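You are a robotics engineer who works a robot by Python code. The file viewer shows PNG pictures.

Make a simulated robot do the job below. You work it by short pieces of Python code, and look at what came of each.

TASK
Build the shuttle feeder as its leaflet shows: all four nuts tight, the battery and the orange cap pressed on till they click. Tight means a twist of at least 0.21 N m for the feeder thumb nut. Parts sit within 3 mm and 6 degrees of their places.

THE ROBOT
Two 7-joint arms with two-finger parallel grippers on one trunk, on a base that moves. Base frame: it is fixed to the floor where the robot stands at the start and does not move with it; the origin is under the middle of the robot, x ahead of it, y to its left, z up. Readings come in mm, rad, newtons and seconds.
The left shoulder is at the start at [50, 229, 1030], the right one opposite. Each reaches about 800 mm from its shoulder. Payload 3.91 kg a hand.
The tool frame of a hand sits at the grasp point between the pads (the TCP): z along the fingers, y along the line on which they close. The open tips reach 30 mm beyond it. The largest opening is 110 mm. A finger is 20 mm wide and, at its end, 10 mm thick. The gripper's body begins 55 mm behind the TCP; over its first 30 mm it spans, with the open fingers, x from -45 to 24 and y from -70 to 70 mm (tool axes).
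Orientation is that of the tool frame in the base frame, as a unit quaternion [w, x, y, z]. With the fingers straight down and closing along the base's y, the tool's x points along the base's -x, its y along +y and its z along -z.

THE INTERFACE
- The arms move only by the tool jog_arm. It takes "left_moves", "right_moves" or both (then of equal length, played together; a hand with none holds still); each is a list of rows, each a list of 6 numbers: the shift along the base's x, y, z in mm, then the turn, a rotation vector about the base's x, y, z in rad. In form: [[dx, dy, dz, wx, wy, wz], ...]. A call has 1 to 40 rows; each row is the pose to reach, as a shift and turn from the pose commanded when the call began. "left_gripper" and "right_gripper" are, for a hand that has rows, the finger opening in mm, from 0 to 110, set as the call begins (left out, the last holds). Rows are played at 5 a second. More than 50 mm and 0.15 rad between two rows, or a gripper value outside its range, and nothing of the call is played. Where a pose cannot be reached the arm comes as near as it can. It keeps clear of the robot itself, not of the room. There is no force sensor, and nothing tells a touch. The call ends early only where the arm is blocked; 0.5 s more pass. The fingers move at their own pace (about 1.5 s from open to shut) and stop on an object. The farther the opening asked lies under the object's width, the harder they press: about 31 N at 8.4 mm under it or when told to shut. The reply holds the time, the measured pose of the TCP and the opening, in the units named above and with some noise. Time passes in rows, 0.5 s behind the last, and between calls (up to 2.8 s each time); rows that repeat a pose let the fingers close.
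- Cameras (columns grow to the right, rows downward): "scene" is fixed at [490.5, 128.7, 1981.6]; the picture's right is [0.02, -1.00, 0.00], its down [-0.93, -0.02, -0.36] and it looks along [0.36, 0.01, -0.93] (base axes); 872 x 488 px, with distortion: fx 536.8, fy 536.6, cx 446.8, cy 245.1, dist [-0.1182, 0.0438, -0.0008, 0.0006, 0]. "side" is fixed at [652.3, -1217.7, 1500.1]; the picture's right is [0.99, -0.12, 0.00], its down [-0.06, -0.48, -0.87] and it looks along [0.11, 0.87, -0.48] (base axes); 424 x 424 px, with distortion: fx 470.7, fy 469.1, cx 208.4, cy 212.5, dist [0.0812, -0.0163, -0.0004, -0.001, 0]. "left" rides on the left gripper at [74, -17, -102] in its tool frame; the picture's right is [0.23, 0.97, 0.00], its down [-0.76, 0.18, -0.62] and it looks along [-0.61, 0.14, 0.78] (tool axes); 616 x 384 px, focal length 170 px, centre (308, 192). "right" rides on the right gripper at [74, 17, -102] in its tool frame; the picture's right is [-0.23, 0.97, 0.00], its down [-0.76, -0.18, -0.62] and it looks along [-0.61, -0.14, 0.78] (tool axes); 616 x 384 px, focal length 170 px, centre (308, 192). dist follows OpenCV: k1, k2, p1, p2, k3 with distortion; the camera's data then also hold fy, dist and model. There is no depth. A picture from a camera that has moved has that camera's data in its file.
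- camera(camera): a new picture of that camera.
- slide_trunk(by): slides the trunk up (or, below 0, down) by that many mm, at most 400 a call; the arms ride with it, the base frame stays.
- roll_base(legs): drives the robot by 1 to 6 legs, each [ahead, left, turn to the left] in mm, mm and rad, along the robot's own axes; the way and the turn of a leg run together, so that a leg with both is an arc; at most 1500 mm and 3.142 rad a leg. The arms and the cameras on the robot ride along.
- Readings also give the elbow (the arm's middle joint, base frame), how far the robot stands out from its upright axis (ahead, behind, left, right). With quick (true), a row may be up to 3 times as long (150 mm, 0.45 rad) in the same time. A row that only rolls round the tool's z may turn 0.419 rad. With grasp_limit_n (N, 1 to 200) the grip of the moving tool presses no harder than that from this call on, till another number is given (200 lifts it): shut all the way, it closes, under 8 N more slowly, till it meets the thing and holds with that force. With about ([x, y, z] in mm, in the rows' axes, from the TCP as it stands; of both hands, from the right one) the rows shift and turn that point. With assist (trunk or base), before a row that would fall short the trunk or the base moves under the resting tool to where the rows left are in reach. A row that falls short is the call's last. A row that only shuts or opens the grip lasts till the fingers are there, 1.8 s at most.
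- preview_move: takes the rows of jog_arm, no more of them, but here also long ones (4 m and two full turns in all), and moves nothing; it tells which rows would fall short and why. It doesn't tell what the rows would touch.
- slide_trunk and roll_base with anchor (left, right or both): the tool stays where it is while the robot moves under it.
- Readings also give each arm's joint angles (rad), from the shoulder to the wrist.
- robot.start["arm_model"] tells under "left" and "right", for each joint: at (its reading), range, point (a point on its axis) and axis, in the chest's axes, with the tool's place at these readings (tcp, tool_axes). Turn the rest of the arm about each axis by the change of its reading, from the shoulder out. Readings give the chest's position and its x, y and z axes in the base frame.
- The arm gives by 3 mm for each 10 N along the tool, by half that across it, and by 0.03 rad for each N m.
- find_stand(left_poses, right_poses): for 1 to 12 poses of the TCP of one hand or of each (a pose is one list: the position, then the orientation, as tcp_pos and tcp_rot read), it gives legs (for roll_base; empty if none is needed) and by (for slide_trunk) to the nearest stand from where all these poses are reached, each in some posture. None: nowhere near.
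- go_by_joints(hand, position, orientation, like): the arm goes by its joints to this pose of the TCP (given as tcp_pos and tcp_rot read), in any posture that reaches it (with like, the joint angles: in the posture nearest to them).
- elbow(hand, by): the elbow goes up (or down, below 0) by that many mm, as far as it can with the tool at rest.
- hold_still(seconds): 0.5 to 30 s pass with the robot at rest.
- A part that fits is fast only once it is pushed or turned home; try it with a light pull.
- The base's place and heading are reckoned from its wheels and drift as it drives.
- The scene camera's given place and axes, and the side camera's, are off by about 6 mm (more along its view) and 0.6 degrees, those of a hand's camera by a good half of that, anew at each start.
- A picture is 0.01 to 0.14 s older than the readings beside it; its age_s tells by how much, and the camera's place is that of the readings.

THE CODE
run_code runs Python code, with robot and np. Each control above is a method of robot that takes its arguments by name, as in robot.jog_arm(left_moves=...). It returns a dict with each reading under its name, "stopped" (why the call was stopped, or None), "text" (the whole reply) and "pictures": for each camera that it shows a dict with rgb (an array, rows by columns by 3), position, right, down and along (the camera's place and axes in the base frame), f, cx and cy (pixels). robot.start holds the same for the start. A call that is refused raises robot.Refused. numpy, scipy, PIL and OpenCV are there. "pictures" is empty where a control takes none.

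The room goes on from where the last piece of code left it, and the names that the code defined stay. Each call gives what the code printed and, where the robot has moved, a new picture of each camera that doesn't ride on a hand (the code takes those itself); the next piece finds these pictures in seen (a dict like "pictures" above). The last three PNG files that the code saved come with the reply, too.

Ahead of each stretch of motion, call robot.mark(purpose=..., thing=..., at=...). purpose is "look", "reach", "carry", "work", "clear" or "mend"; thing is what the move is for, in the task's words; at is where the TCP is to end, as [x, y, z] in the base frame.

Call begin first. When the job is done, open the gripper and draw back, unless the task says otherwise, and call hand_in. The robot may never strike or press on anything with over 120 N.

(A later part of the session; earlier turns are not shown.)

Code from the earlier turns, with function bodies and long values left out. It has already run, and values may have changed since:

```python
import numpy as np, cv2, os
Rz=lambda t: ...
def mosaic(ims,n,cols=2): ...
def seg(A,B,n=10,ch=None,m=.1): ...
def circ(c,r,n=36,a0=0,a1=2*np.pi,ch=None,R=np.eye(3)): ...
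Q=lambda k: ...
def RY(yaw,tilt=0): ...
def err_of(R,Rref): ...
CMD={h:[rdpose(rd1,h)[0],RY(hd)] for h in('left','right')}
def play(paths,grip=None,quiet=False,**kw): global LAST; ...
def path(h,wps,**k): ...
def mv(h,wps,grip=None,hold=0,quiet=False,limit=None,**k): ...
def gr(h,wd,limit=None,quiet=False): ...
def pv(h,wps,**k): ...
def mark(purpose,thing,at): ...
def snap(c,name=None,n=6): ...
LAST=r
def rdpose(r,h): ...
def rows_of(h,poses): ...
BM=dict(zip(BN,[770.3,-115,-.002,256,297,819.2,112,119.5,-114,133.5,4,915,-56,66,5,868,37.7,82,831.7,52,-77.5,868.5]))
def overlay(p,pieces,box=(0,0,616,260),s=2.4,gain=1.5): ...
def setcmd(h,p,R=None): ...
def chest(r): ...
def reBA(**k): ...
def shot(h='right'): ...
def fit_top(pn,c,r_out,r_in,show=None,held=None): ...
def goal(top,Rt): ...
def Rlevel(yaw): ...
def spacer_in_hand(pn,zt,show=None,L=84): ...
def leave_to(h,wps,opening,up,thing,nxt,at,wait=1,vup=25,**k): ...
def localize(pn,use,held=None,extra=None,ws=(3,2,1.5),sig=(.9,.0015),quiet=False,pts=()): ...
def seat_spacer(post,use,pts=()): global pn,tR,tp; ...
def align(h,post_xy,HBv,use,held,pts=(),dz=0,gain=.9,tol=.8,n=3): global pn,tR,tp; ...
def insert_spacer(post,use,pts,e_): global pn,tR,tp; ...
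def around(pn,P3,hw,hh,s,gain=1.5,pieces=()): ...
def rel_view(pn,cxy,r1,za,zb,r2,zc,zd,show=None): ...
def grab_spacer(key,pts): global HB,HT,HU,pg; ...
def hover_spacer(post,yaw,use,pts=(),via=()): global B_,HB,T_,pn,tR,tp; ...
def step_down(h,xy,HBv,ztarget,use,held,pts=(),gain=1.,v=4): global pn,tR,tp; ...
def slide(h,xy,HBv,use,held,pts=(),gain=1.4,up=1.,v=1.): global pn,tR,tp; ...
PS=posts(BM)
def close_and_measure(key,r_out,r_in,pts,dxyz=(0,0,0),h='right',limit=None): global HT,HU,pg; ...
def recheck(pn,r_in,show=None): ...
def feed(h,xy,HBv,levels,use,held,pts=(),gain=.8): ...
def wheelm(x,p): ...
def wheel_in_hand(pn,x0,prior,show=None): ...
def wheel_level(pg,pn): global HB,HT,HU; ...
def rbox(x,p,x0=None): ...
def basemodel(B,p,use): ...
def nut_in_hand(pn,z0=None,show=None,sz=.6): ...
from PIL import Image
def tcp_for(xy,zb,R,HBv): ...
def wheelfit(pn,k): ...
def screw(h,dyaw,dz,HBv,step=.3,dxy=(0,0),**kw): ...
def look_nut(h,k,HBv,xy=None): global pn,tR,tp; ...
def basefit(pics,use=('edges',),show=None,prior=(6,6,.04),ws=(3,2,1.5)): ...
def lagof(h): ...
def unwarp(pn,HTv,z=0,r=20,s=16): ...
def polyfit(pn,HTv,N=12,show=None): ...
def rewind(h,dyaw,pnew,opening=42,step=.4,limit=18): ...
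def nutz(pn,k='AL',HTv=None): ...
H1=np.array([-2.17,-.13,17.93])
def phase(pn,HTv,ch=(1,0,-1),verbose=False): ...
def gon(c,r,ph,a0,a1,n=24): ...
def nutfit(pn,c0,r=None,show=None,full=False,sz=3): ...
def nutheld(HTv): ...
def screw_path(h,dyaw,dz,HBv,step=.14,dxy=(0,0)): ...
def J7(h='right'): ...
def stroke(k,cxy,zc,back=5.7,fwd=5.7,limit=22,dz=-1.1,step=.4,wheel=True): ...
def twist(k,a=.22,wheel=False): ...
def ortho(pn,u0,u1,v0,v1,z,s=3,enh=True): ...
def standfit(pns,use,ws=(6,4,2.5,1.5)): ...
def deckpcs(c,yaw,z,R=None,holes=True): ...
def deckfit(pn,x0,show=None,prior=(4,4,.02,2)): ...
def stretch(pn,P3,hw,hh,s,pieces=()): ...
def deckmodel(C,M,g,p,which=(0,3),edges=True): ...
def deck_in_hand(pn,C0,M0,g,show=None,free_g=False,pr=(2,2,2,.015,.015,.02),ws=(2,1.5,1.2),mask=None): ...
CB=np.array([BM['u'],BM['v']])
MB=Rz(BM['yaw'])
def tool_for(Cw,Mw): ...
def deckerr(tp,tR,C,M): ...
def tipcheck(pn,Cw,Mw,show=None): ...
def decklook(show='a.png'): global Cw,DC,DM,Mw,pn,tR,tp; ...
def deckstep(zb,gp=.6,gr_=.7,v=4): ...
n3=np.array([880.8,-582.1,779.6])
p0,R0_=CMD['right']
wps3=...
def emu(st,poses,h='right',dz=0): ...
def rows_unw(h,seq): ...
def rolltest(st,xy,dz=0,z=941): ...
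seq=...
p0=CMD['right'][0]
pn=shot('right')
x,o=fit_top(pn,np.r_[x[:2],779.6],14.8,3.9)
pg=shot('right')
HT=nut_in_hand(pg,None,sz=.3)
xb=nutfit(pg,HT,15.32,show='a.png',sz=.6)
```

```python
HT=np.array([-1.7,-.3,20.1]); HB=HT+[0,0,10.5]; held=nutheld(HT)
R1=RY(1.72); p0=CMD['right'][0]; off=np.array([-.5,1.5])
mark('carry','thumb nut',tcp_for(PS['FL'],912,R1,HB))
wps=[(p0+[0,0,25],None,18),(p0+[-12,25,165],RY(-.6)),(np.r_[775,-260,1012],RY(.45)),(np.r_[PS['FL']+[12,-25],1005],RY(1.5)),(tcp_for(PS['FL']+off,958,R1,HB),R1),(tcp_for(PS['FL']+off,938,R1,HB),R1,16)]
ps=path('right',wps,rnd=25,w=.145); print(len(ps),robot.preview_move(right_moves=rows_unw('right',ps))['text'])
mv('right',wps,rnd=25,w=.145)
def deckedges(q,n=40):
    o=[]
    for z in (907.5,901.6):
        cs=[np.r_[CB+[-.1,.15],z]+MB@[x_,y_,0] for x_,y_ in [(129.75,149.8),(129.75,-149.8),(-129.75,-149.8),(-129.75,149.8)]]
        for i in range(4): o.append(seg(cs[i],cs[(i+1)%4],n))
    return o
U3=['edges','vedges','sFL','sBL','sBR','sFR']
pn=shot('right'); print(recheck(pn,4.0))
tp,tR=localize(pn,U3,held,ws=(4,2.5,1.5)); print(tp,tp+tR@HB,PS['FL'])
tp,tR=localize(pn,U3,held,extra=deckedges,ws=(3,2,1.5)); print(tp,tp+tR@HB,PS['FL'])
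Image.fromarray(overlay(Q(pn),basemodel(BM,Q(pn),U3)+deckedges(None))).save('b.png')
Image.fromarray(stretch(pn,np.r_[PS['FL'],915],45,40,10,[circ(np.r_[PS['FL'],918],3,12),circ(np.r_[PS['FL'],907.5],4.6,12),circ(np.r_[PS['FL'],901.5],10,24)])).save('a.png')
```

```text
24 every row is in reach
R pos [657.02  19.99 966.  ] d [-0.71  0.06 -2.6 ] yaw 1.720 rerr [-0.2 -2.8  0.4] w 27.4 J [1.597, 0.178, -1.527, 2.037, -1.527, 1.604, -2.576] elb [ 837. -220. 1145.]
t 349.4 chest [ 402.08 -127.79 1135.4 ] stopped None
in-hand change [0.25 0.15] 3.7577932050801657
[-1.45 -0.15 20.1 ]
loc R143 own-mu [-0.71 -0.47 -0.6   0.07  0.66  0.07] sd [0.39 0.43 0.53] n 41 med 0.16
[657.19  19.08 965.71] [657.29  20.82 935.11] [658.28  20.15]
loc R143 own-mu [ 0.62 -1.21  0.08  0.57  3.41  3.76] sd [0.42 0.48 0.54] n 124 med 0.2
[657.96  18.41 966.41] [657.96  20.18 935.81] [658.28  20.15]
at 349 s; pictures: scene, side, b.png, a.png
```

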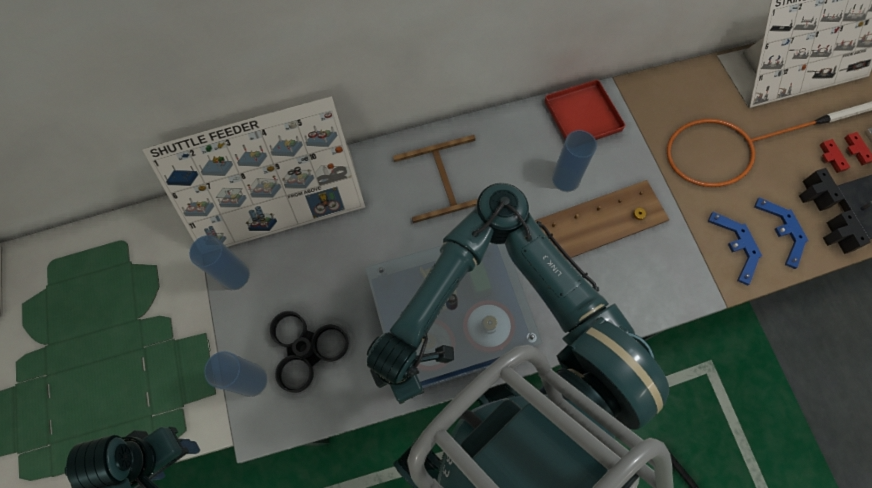

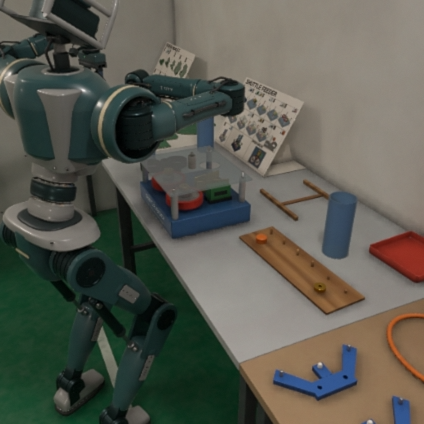

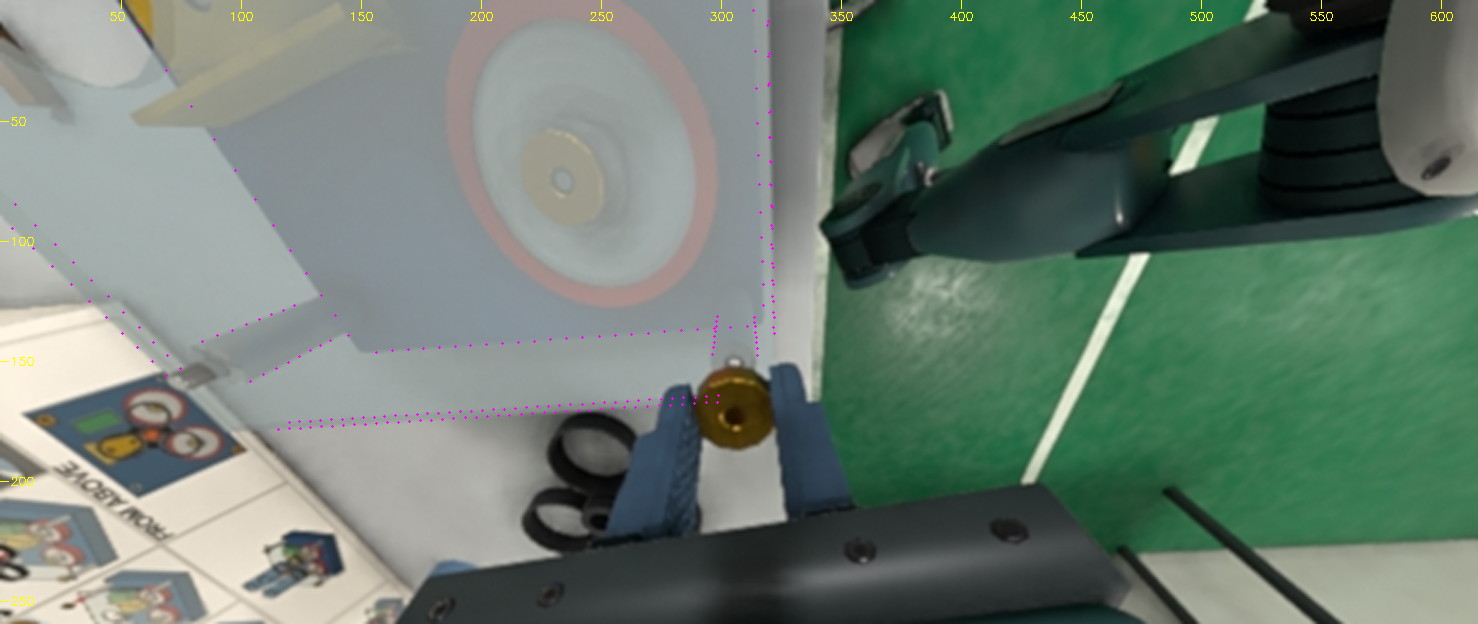

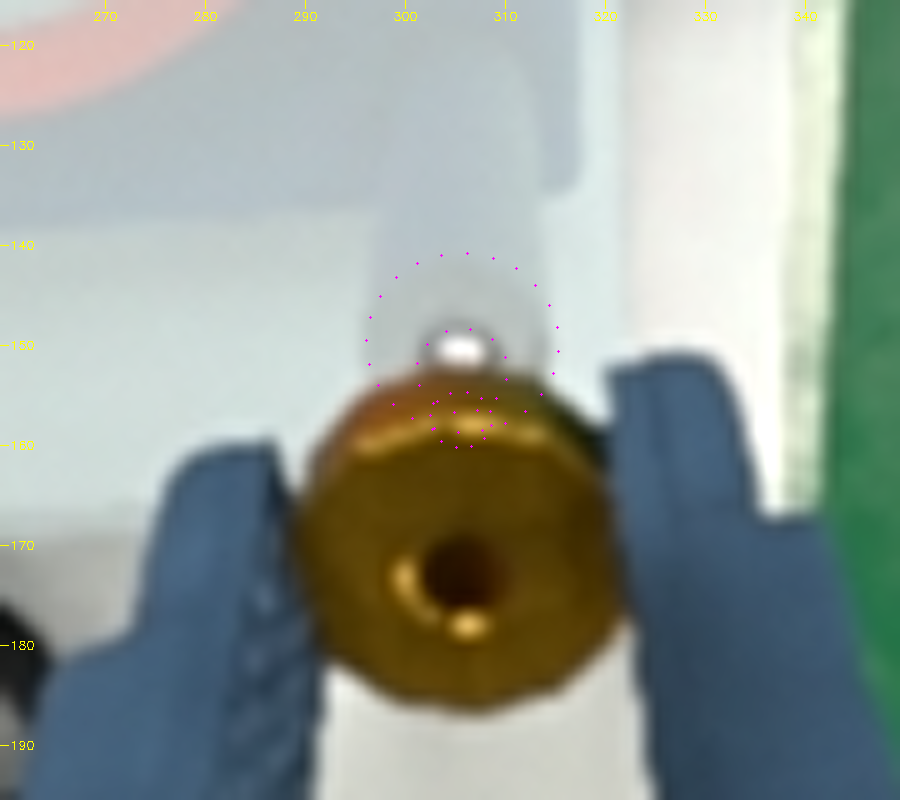

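```python
_loc=localize
def loc2(pn,held): 
    return _loc(pn,U3,held,extra=deckedges,ws=(2.5,1.5,1.2))
def step2(h,xy,HBv,ztarget,held,gain=.6,v=4,dyaw=0):
    global pn,tp,tR
    bot=tp+tR@HBv; e_=(np.array(xy)-bot[:2])*gain; p0,R0_=CMD[h]; dz=ztarget-bot[2]; R=Rz(dyaw)@R0_; c=p0+R0_@HBv
    mv(h,[(c+np.r_[e_,dz*.55]-R@HBv,R,v),(c+np.r_[e_,dz]-R@HBv,R,v*.7)],rnd=2)
    pn=shot(h); tp,tR=loc2(pn,held); bot=tp+tR@HBv; print('bottom',bot,bot[:2]-xy,'tcp-cmd',tp-CMD[h][0]); return bot
HT=np.array([-1.6,-.25,20.1]); HB=HT+[0,0,10.5]
xy=PS['FL']+[.1,0]
bot=step2('right',xy,HB,922,held,v=5,dyaw=.24)
bot=step2('right',xy,HB,915.5,held,v=3)
if bot[2]<917.7: bot=step2('right',xy,HB,910,held,v=3)
Image.fromarray(around(pn,np.r_[PS['FL'],915],45,40,10)).save('a.png'); print(phase(pn,HT))
```

```text
R pos [657.73  18.92 951.6 ] d [-0.66 -1.1  -3.19] yaw 1.960 rerr [ 2.9 -2.7 -0.5] w 27.4 J [1.571, 0.183, -1.55, 2.044, -1.566, 1.588, -2.819] elb [ 839. -221. 1136.]
t 350.6 chest [ 402.05 -127.57 1135.4 ] stopped None
loc R144 own-mu [ 1.41 -0.51 -0.19  0.24  0.65  0.82] sd [0.3  0.35 0.34] n 108 med 0.25
bottom [658.66  20.19 921.75] [0.28 0.04] tcp-cmd [ 0.62 -1.55 -2.45]
R pos [658.    20.41 947.7 ] d [-0.22  0.41 -0.84] yaw 1.960 rerr [ 4.3 -1.3 -0.5] w 27.4 J [1.56, 0.185, -1.56, 2.042, -1.58, 1.578, -2.82] elb [ 837. -224. 1133.]
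t 351.6 chest [ 401.76 -127.48 1135.6 ] stopped None
loc R145 own-mu [ 0.53 -1.06 -0.47  0.14  0.8   0.15] sd [0.3  0.34 0.33] n 102 med 0.33
bottom [658.73  20.98 916.38] [0.35 0.82] tcp-cmd [ 0.86 -0.79 -1.57]
R pos [658.06  20.28 947.3 ] d [0.05 0.77 5.14] yaw 1.957 rerr [10.  -1.  -3.1] w 27.4 J [1.559, 0.187, -1.56, 2.044, -1.585, 1.576, -2.82] elb [ 837. -224. 1133.]
t 352.6 chest [ 400.48 -128.54 1136.7 ] stopped None
loc R146 own-mu [ 1.2  -0.95 -0.85  0.22  0.17  2.46] sd [0.3  0.41 0.37] n 98 med 0.33
bottom [658.92  20.9  916.42] [0.54 0.75] tcp-cmd [ 1.26 -0.52  4.84]
[(0.18, 9.0, 0.09), (0.09, 1.5, 0.04)]
at 353 s; pictures: scene, side, a.png
```

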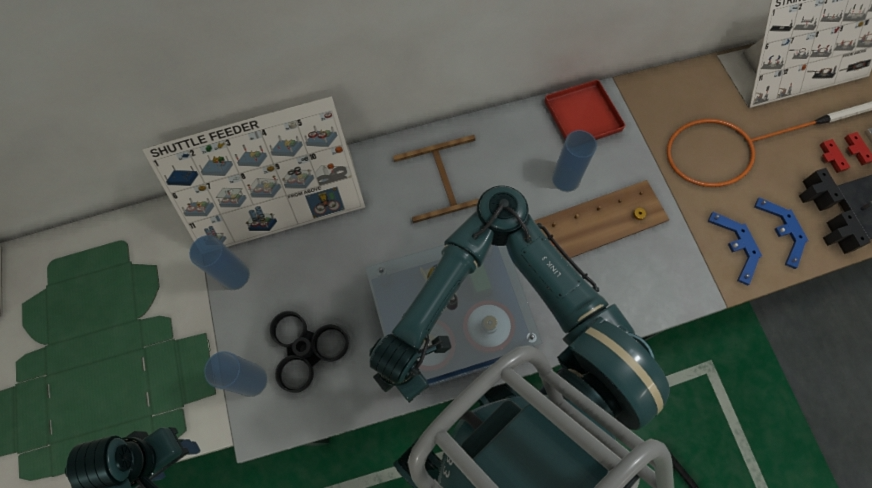

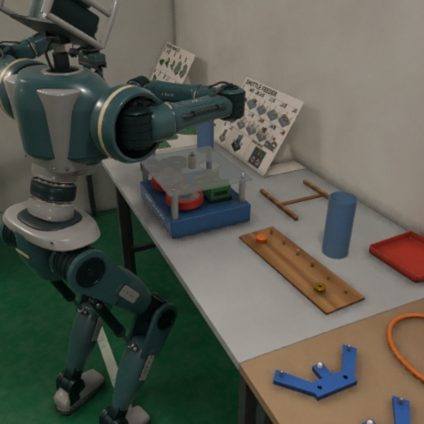

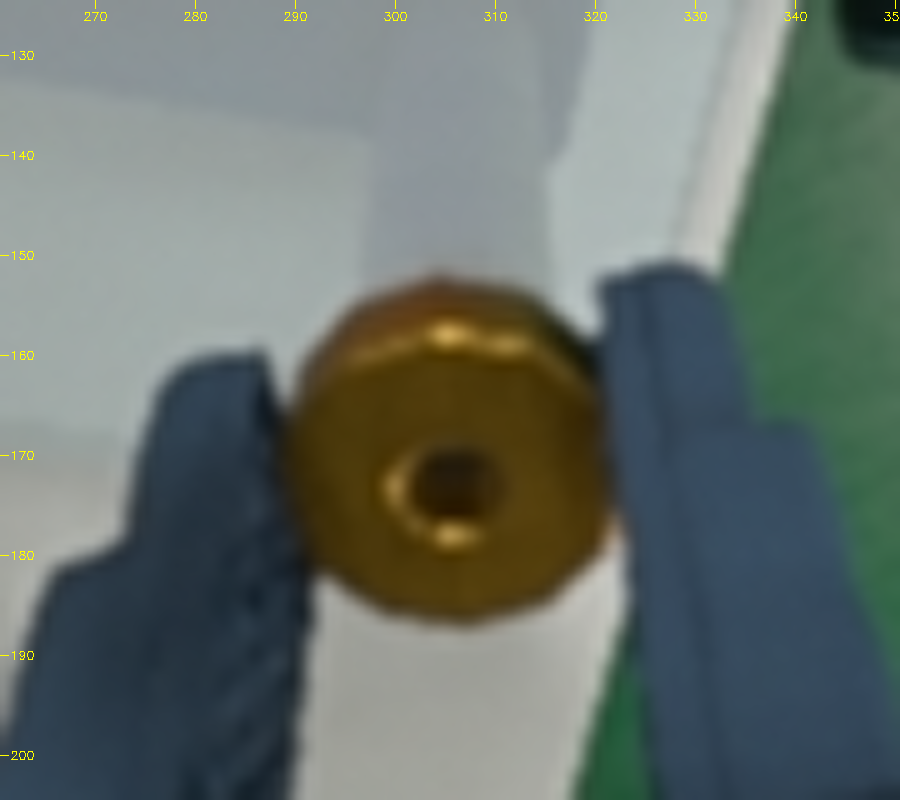

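```python
ims=[]
for k in ['R89','R100','R92']:
    ims.append(stretch(k,np.r_[PS['FL'],910],28,28,10,[circ(np.r_[PS['FL'],z],3,10) for z in (901.5,918,922)]))
ims.append(stretch('R117',np.r_[PS['BR'],910],28,28,10,[circ(np.r_[PS['BR'],z],3,10) for z in (901.5,918,922)]))
mosaic(ims,'a.png',2)
mosaic([unwarp('R84',H1,s=11),unwarp('R86',H1,s=11),unwarp('R118',np.array([1.15,-.35,23.9]),s=11),unwarp('R120',np.array([1.15,-.35,23.9]),s=11),unwarp('R143',HT,s=11),unwarp('R144',HT,s=11),unwarp('R145',HT,s=11),unwarp('R146',HT,s=11)],'b.png',4)
```

```text
at 353 s; pictures: a.png, b.png
```

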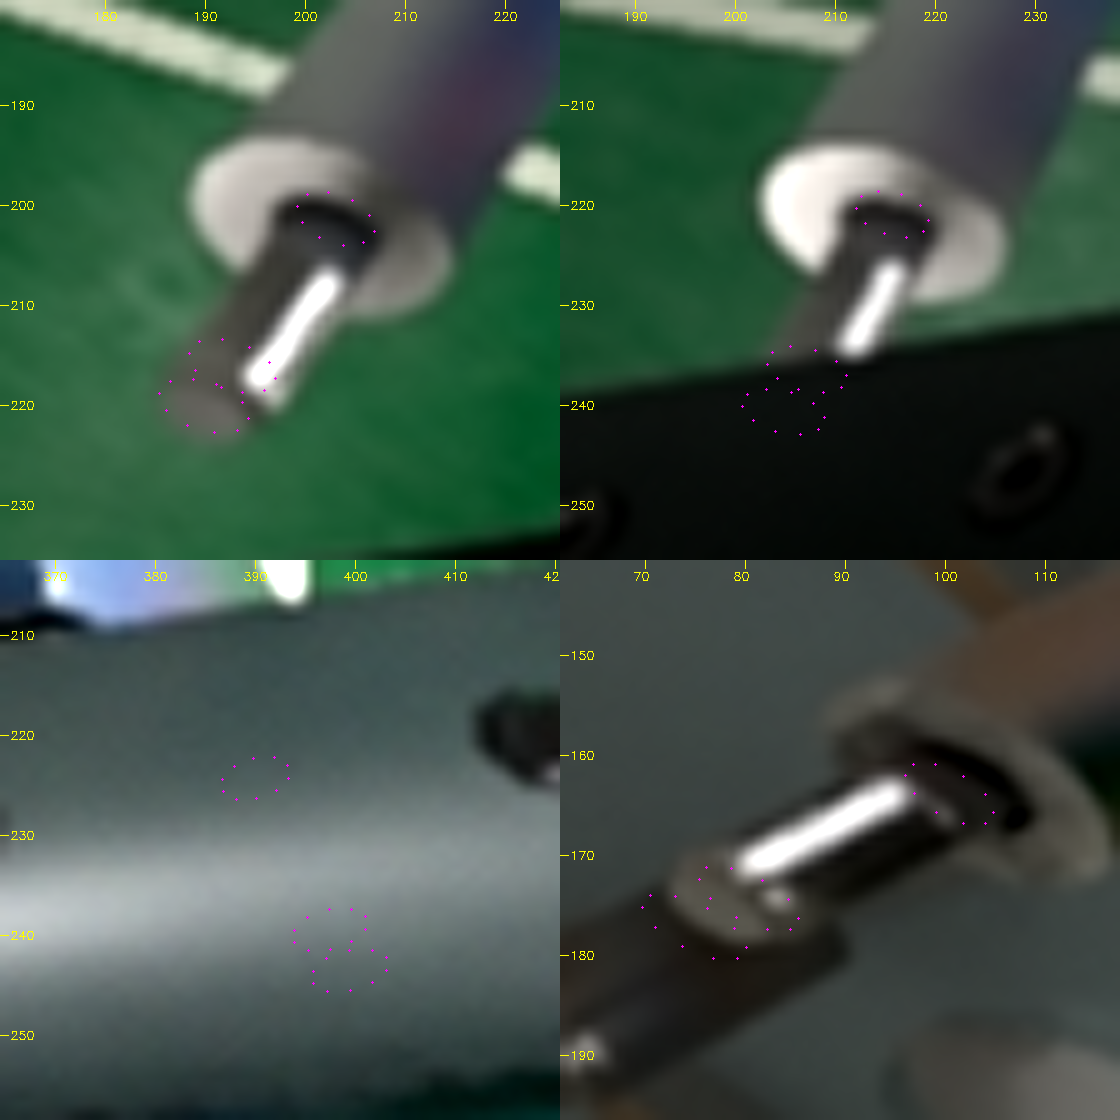

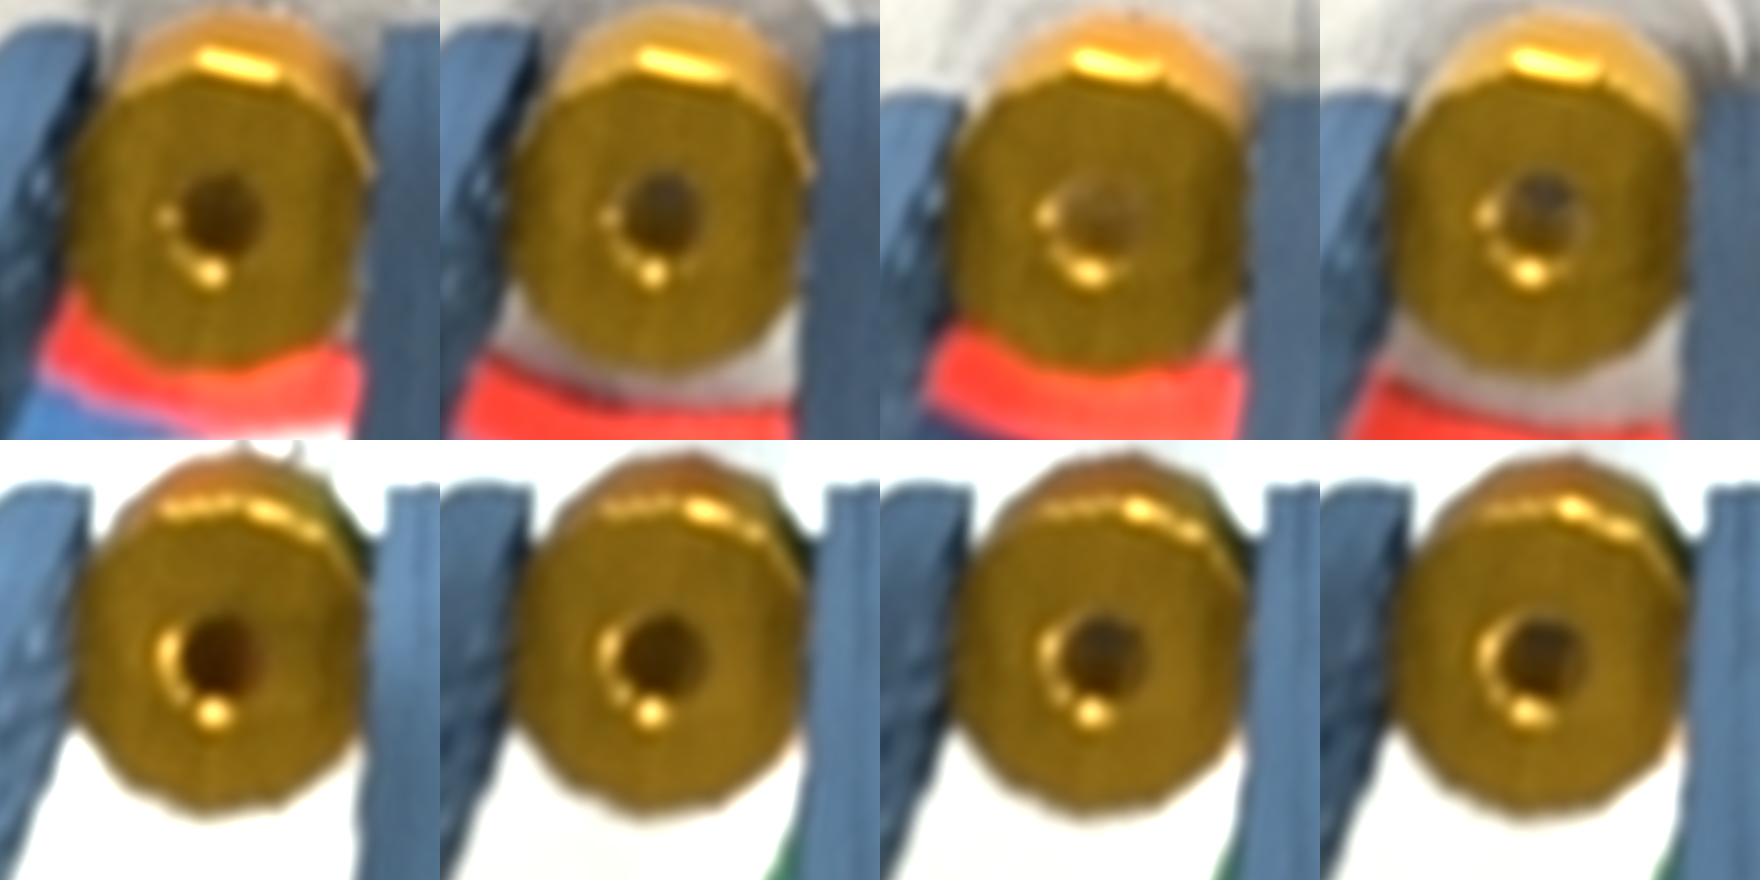

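```python
def look_nut(h,k,HBv,xy=None):
    global pn,tp,tR
    pn=shot(h); tp,tR=_loc(pn,U3,held,extra=deckedges,ws=(3,2,1.2),quiet=True); top=tp+tR@HT
    rp,rR=rdpose(LAST,h)
    print('  tcp',tp,'top',top[:2]-PS[k],round(top[2],1),'yaw lag %.1f'%(err_of(rR,CMD[h][1])[2]*1e3))
cxy=PS['FL']+[-.5,1.0]; p0,R0_=CMD['right']; cb=p0+R0_@HB; print(cb,cxy)
mark('work','thumb nut',np.r_[cxy,944])
ps=screw_path('right',-5.7,-1.,HB,.4,cxy-cb[:2]); ps=[(p+[0,0,4.5*min(1,(i+1)/3)],R) for i,(p,R) in enumerate(ps)]
play({'right':ps}); look_nut('right','FL',HB); SL=[pn]; print(phase(pn,HT)); H3=HT.copy()
HT=np.array([0,0,22.]); HB=HT+[0,0,10.5]; held=nutheld(HT)
stroke('FL',cxy,950.3,wheel=False)
snap('scene','sB'); basefit([Q('sB')],('edges','sFL','sBL','sBR','sFR'))
mosaic([unwarp(k,HT,s=14) for k in SL],'a.png',3)
```

```text
[657.63  21.08 911.56] [657.78  21.15]
R pos [658.64  19.78 945.4 ] d [-0.32 -0.26 -0.26] yaw 2.542 rerr [ 6.2  3.6 -1.4] w 26.9 J [1.567, 0.187, -1.557, 2.04, -1.567, 1.576, 2.873] elb [ 838. -223. 1130.]
t 356.2 chest [ 401.38 -127.36 1131.2 ] stopped None
  tcp [659.44  19.55 944.22] top [-0.13  0.6 ] 924.1 yaw lag -1.4
[(0.08, 8.2, 0.1), (0.08, 6.6, 0.06)]
R pos [658.04  18.92 948.3 ] d [ 0.26 -2.23 -2.  ] yaw 1.964 rerr [2.6 5.8 4. ] w 42.3 J [1.56, 0.183, -1.55, 2.04, -1.569, 1.587, -2.824] elb [ 840. -224. 1134.]
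t 360.3 chest [ 402.65 -127.98 1133.2 ] stopped None
R pos [657.78  19.74 948.  ] d [ 0.   -1.41 -2.3 ] yaw 1.961 rerr [2.6 5.8 1.3] w 28.8 J [1.56, 0.185, -1.55, 2.039, -1.571, 1.587, -2.826] elb [ 839. -222. 1131.]
t 361.2 chest [ 402.75 -128.01 1133.2 ] stopped None
  tcp [659.29  19.14 947.26] top [ 0.89 -0.92] 925.3 yaw lag 1.3
[(0.11, 6.8, 0.1), (0.03, 2.2, 0.04)]
R pos [656.54  21.09 945.7 ] d [-1.24 -0.06 -3.5 ] yaw 2.540 rerr [ 2.7  0.9 -3.4] w 27.4 J [1.569, 0.178, -1.557, 2.037, -1.569, 1.581, 2.883] elb [ 837. -223. 1131.]
t 364.8 chest [ 401.95 -127.54 1132.1 ] stopped None
  tcp [657.43  19.31 942.52] top [-0.85 -0.76] 920.5 yaw lag -3.4
[(0.1, -6.5, 0.13), (0.11, -9.5, 0.04)]
fit [771.175, -114.412, 0.003] sd [0.22 0.16 0.  ] n 86 med px 0.19
at 365 s; pictures: scene, side, a.png
```

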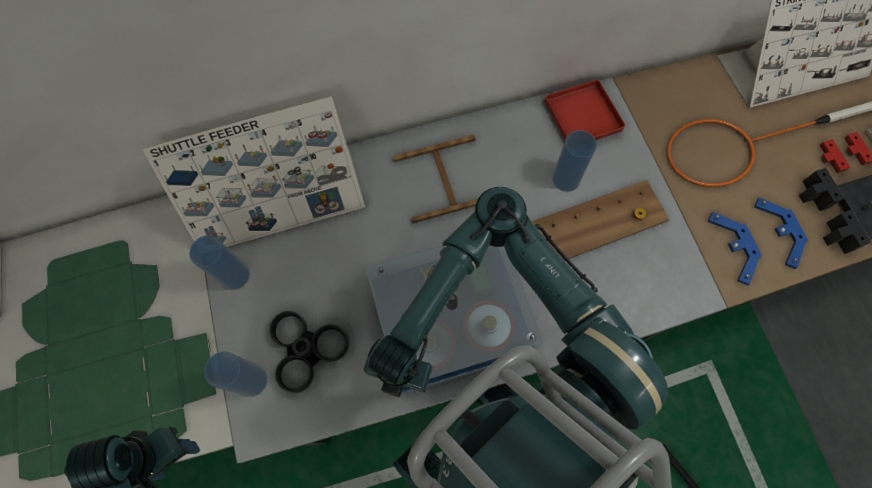

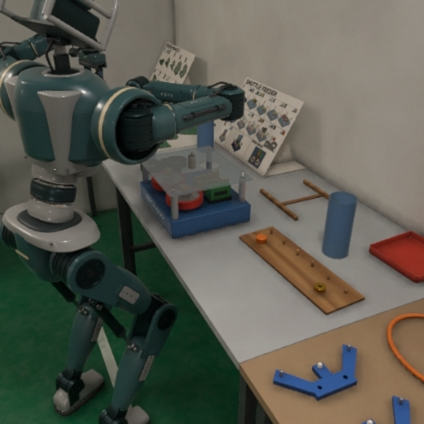

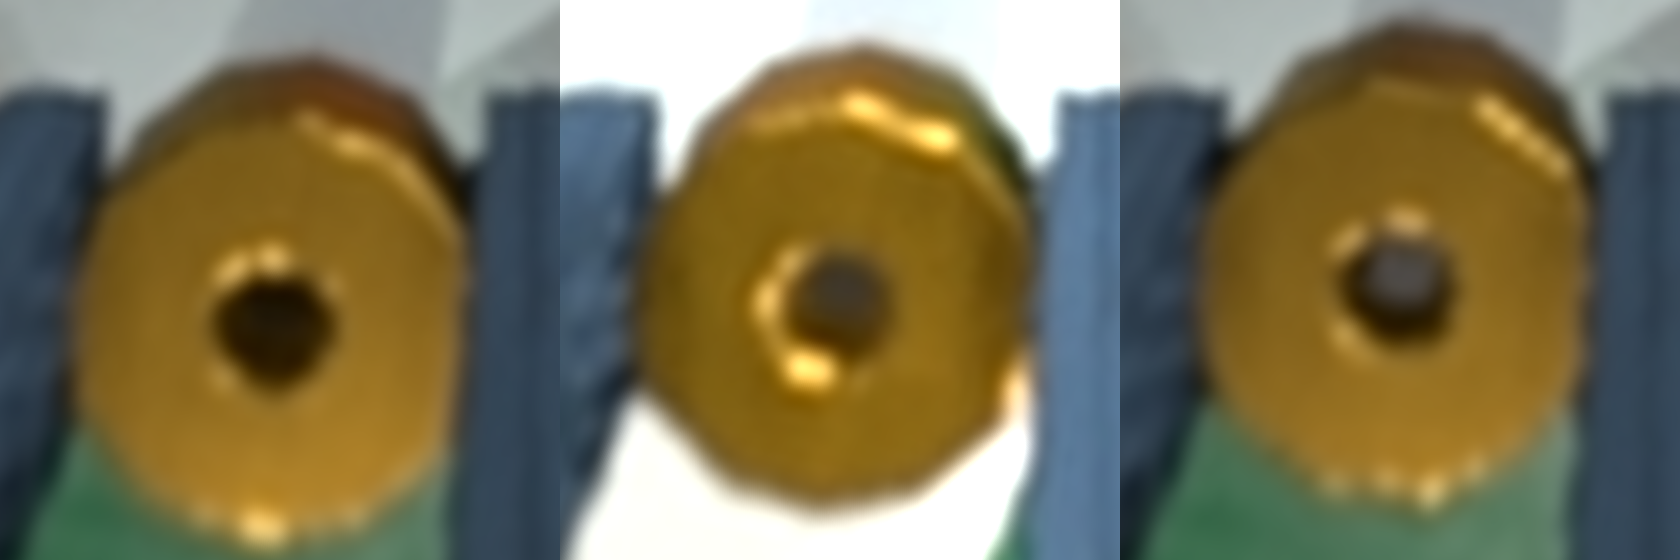

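```python
SL=[]
stroke('FL',cxy,949.2,wheel=False); stroke('FL',cxy,948.1,wheel=False)
snap('scene','sB'); basefit([Q('sD')],('edges','sFL','sBL','sBR','sFR')); basefit([Q('sB')],('edges','sFL','sBL','sBR','sFR'))
mosaic([unwarp(k,HT,s=11) for k in SL],'a.png',4)
```

```text
R pos [657.65  20.63 945.1 ] d [-0.13 -0.53 -4.1 ] yaw 1.960 rerr [ 5.5  3.  -0.5] w 42.1 J [1.557, 0.182, -1.564, 2.04, -1.581, 1.574, -2.819] elb [ 837. -222. 1130.]
t 368.7 chest [ 401.14 -127.8  1136.9 ] stopped None
R pos [658.78  21.52 945.1 ] d [ 1.    0.37 -4.1 ] yaw 1.958 rerr [ 5.5  3.  -2.3] w 28.8 J [1.557, 0.183, -1.564, 2.039, -1.583, 1.574, -2.82] elb [ 837. -222. 1130.]
t 369.7 chest [ 401.23 -127.52 1136.9 ] stopped None
  tcp [658.95  20.35 944.7 ] top [0.56 0.34] 922.7 yaw lag -2.3
[(0.12, -8.9, 0.09), (0.12, -13.4, 0.06)]
R pos [659.18  19.5  943.8 ] d [ 1.4  -1.65 -4.3 ] yaw 2.540 rerr [ 0.   0.  -3.4] w 27.1 J [1.546, 0.183, -1.553, 2.039, -1.588, 1.592, 2.882] elb [ 838. -220. 1129.]
t 373.5 chest [ 402.56 -128.26 1135.4 ] stopped None
  tcp [660.09  19.47 942.96] top [ 1.76 -0.65] 921.0 yaw lag -3.4
[(0.03, -0.3, 0.15), (0.03, 12.9, 0.05)]
R pos [658.11  18.48 944.6 ] d [ 0.33 -2.67 -3.5 ] yaw 1.962 rerr [-0.1  2.8  2.2] w 42.3 J [1.553, 0.182, -1.559, 2.04, -1.58, 1.585, -2.822] elb [ 836. -223. 1127.]
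t 377.5 chest [ 402.28 -128.49 1135.3 ] stopped None
R pos [658.19  19.72 944.8 ] d [ 0.42 -1.44 -3.3 ] yaw 1.960 rerr [ 2.8  0.1 -0.5] w 28.2 J [1.555, 0.182, -1.559, 2.04, -1.581, 1.585, -2.82] elb [ 836. -223. 1127.]
t 378.5 chest [ 402.56 -128.26 1135.3 ] stopped None
  tcp [659.46  19.2  944.13] top [ 1.17 -0.9 ] 922.1 yaw lag -0.5
[(0.12, 4.9, 0.14), (0.01, 12.9, 0.05)]
R pos [657.77  21.32 941.9 ] d [-0.01  0.17 -5.1 ] yaw 2.540 rerr [ 3.6  2.7 -3.4] w 27.2 J [1.536, 0.182, -1.546, 2.04, -1.595, 1.597, 2.883] elb [ 838. -223. 1125.]
t 382.2 chest [ 402.43 -128.01 1135.2 ] stopped None
  tcp [658.36  20.62 942.  ] top [0.01 0.57] 920.0 yaw lag -3.4
[(0.08, -5.5, 0.12), (0.07, -11.6, 0.04)]
fit [770.95, -113.941, -0.001] sd [0.17 0.18 0.  ] n 88 med px 0.16
fit [771.1, -113.982, -0.0] sd [0.21 0.14 0.  ] n 90 med px 0.17
at 382 s; pictures: scene, side, a.png
```

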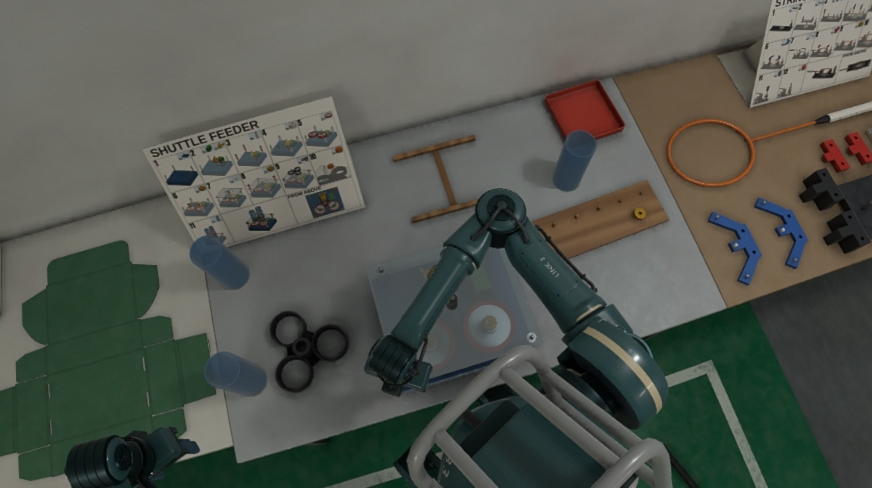

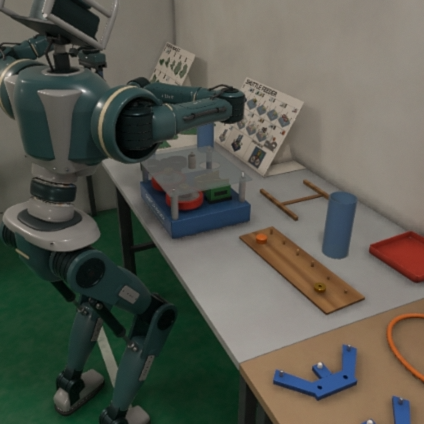

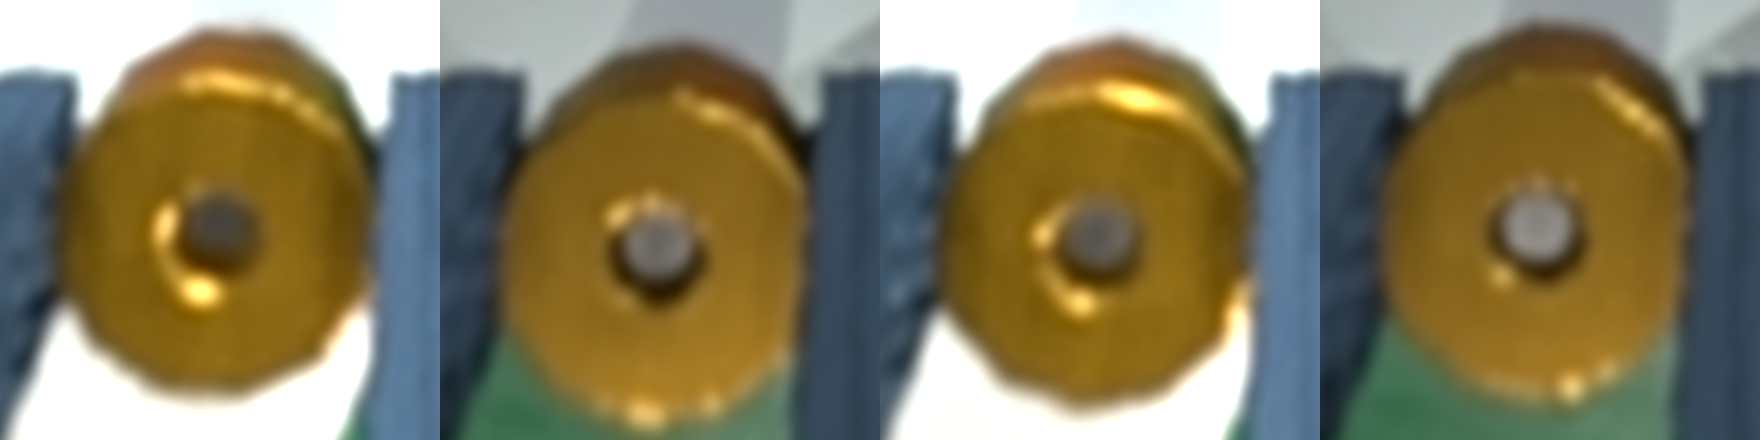

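```python
SL=[]
stroke('FL',cxy,947.4,back=5.72,fwd=5.48,limit=200,dz=-.9,step=.36,wheel=False)
twist('FL',.22)
snap('scene','sB'); basefit([Q('sB')],('edges','sFL','sBL','sBR','sFR'))
mosaic([unwarp(k,HT,s=14) for k in SL],'a.png',3)
```

```text
R pos [657.06  18.82 944.  ] d [-0.72 -2.33 -3.4 ] yaw 1.979 rerr [ 5.5  3.1 -0.8] w 42.2 J [1.553, 0.185, -1.559, 2.044, -1.581, 1.58, -2.84] elb [ 838. -223. 1127.]
t 386.2 chest [ 402.28 -128.49 1135.2 ] stopped None
R pos [658.82  20.04 943.9 ] d [ 1.04 -1.12 -3.5 ] yaw 1.981 rerr [5.5 3.1 1.1] w 28.7 J [1.555, 0.185, -1.559, 2.044, -1.583, 1.58, -2.84] elb [ 838. -226. 1126.]
t 386.9 chest [ 402.53 -128.36 1135.2 ] stopped None
  tcp [659.58  18.85 944.24] top [ 1.23 -1.16] 922.2 yaw lag 1.1
[(0.11, -9.9, 0.1), (0.04, -13.5, 0.04)]
R pos [659.33  19.98 942.5 ] d [ 1.55 -1.18 -4.  ] yaw 2.795 rerr [ 1.3  3.8 11.5] w 27.2 J [1.546, 0.182, -1.552, 2.033, -1.583, 1.593, 2.621] elb [ 838. -222. 1126.]
t 390.8 chest [ 401.14 -128.12 1132.8 ] stopped None
  tcp [659.74  20.22 941.47] top [1.38 0.05] 919.5 yaw lag 11.5
[(0.1, 11.2, 0.16), (0.03, 10.7, 0.05)]
R pos [659.08  19.85 942.5 ] d [ 1.3 -1.3 -4. ] yaw 2.572 rerr [2.7 0.9 8.8] w 29.0 J [1.546, 0.182, -1.55, 2.037, -1.585, 1.595, 2.845] elb [ 834. -222. 1125.]
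t 391.8 chest [ 401.17 -128.02 1132.8 ] stopped None
  tcp [659.12  20.17 940.85] top [0.8  0.05] 918.8 yaw lag 8.8
[(0.08, 2.2, 0.13), (0.02, 14.4, 0.04)]
fit [771.012, -114.225, -0.0] sd [0.2  0.15 0.  ] n 90 med px 0.16
at 392 s; pictures: scene, side, a.png
```

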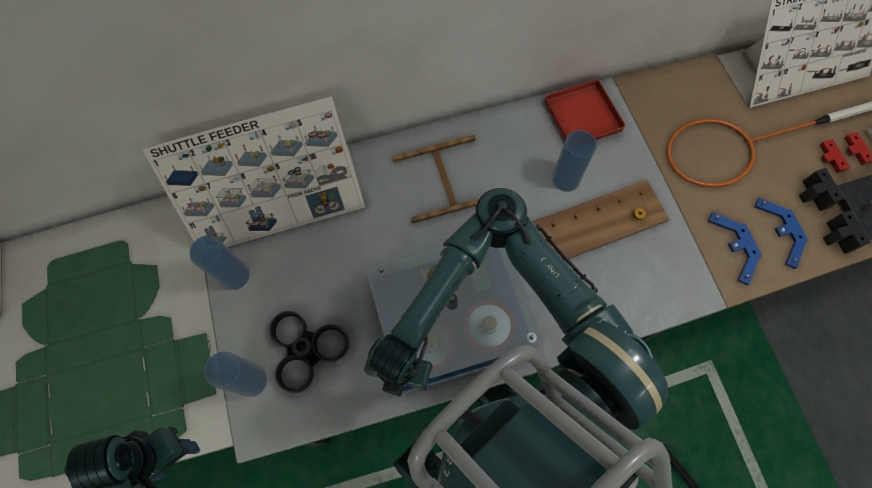

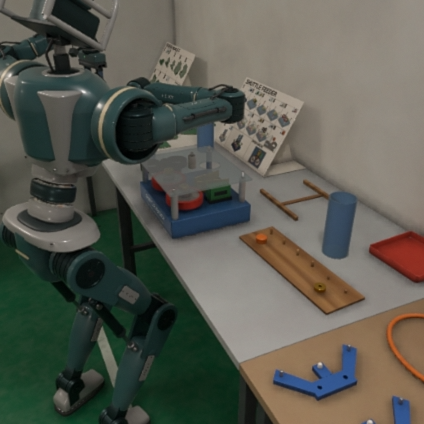

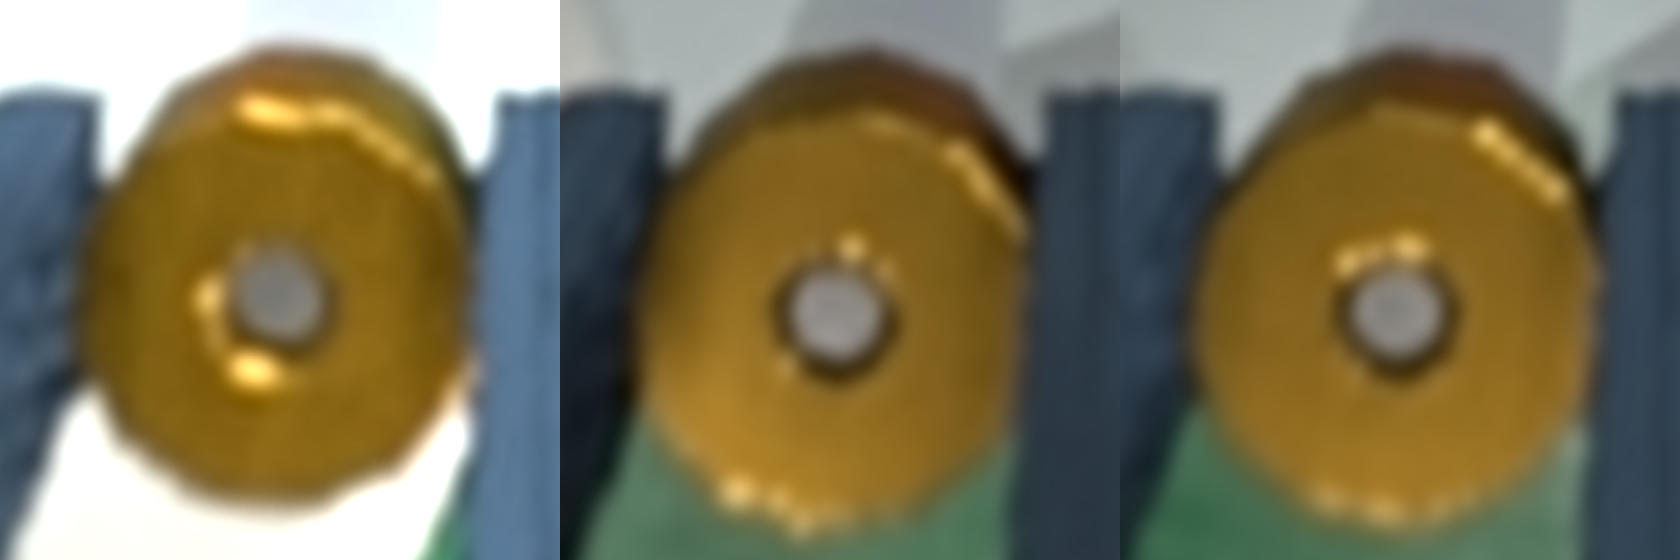

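```python
n4=np.array([884.3,-640.3,779.6]); Rn=RY(-1.2); p0,R0_=CMD['right']
wps4=[(np.r_[745,-190,1010],RY(-2.95)),(np.r_[n4[:2]+[-12,50],945],RY(-1.55)),(np.r_[n4[:2]+[.5,1],878],Rn),(np.r_[n4[:2]+[.5,1],834],Rn,25)]
pv('right',[(p0+[0,0,50],None)]+wps4,w=.145)
leave_to('right',wps4,46,50,'thumb nut','thumb nut',np.r_[n4[:2],801],rnd=40,w=.145,wait=1)
pn=shot('right'); x,o=fit_top(pn,n4,14.8,3.9,show='a.png')
snap('scene','sD',24); snap('side','dD',16)
Image.fromarray(around('dD',np.r_[CB,890],62,45,9,1.6)).save('b.png')
```

```text
every row is in reach
R pos [ 886.59 -639.08  831.4 ] d [ 1.79  0.22 -2.6 ] yaw -1.202 rerr [ 0.1 -2.8 -1.8] w 45.4 J [1.333, 1.833, -1.787, 1.436, -1.44, 1.134, -1.95] elb [ 610. -617. 1143.]
t 397.0 chest [ 400.6  -127.84 1135.5 ] stopped None
fit [882.522, -638.252, 14.269, 4.141] sd [0.1  0.08 0.08 0.1 ] n 52 med px 0.19
in tool [ 1.82 -4.69 51.65] tcp [ 887.3  -638.23  831.28]
at 397 s; pictures: scene, side, a.png, b.png
```

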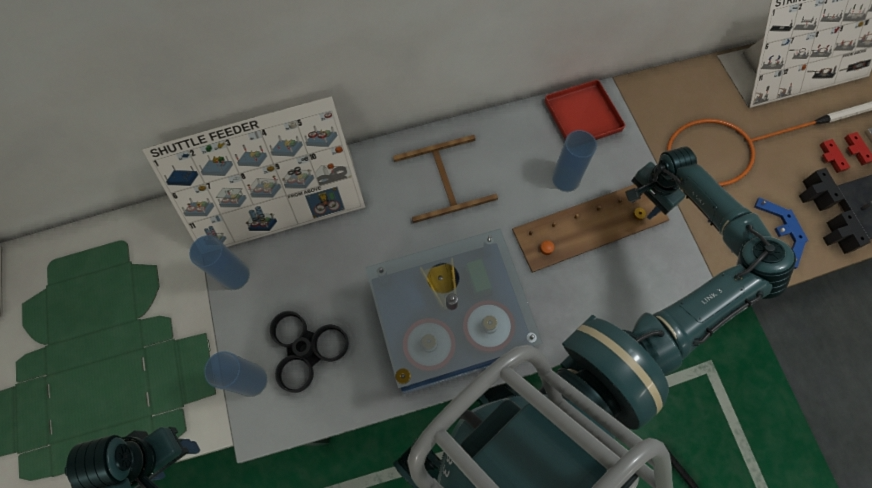

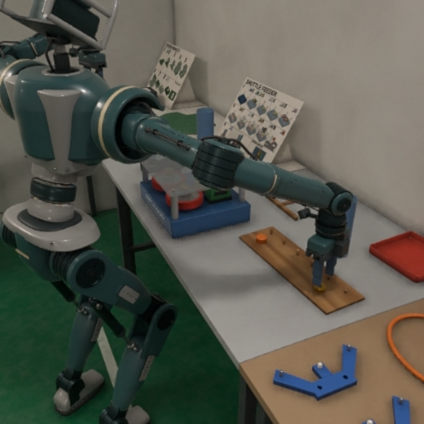

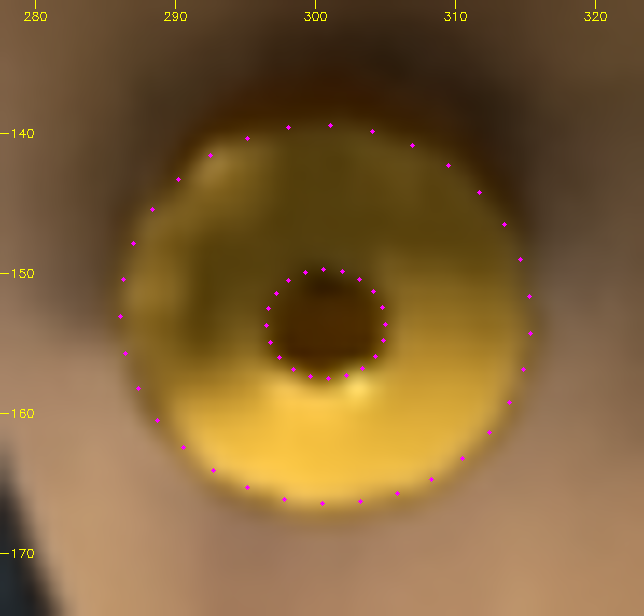

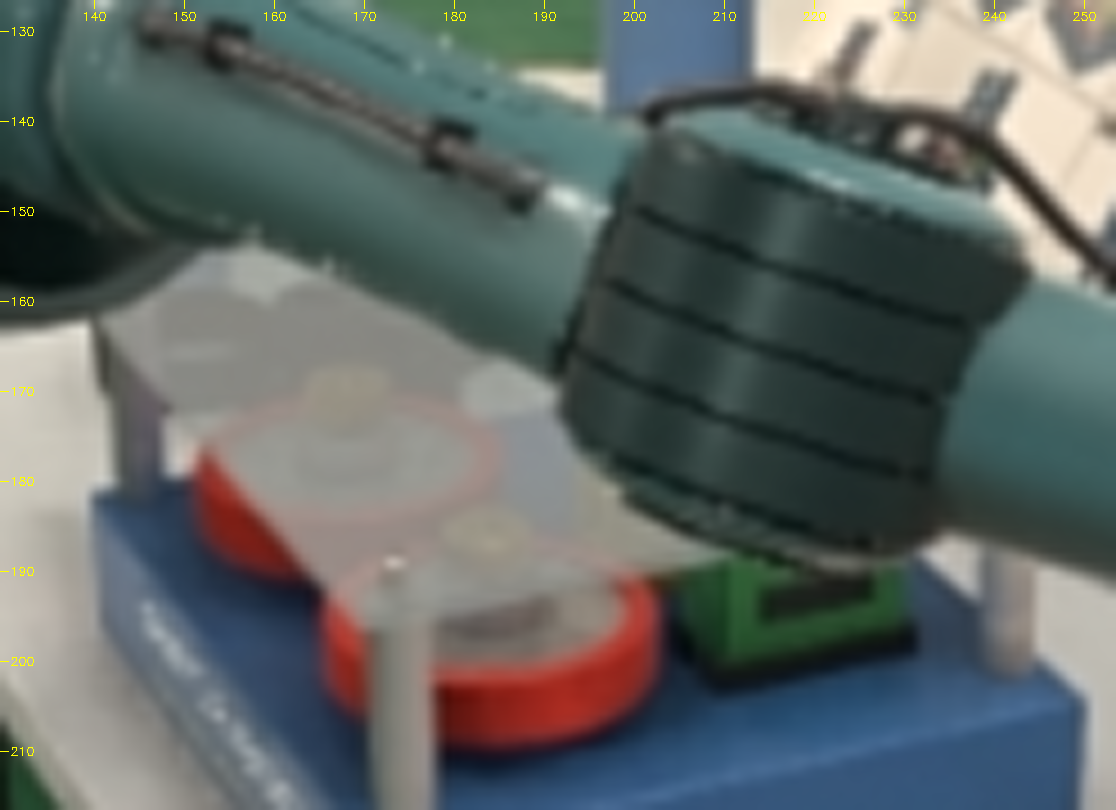

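```python
p0=CMD['right'][0]
mv('right',[(p0+[-4.4,0,-17],None,14),(p0+[-4.4,0,-28.3],None,8)],rnd=3)
pn=shot('right'); x,o=fit_top(pn,np.r_[x[:2],779.6],14.8,3.9)
gr('right',0,22)
pg=shot('right'); HT=nut_in_hand(pg,None,sz=.3); xb=nutfit(pg,HT,15.32,show='a.png',sz=.6); print(HT,xb)
```

```text
R pos [ 881.82 -639.85  803.9 ] d [ 1.42 -0.55 -1.8 ] yaw -1.202 rerr [ 1.5 -4.2 -1.8] w 45.4 J [1.304, 1.799, -1.862, 1.412, -1.403, 1.033, -1.96] elb [ 622. -616. 1144.]
t 398.1 chest [ 400.6  -127.84 1135.5 ] stopped None
fit [882.667, -640.461, 14.788, 3.951] sd [0.08 0.08 0.08 0.07] n 52 med px 0.14
in tool [-0.08 -0.1  23.58] tcp [ 882.61 -640.34  803.18]
R pos [ 881.79 -639.95  803.8 ] d [ 1.39 -0.65 -1.9 ] yaw -1.202 rerr [ 1.5 -4.2 -1.8] w 29.4 J [1.304, 1.799, -1.862, 1.412, -1.403, 1.033, -1.96] elb [ 622. -616. 1144.]
t 399.5 chest [ 400.6  -127.84 1135.5 ] stopped None
fit [-0.921, -0.739, 23.904, 3.958] sd [0.24 0.13 0.3  0.11] n 36 med px 0.12
fit [-1.095, -0.654, 24.379, 15.32, 0.248, 4.029] sd [0.28 0.14 0.47 0.   0.02 0.11] n 63 med px 0.14
[-0.92 -0.74 23.9 ] [-1.09 -0.65 24.38 15.32  0.25  4.03]
at 400 s; pictures: scene, side, a.png
```

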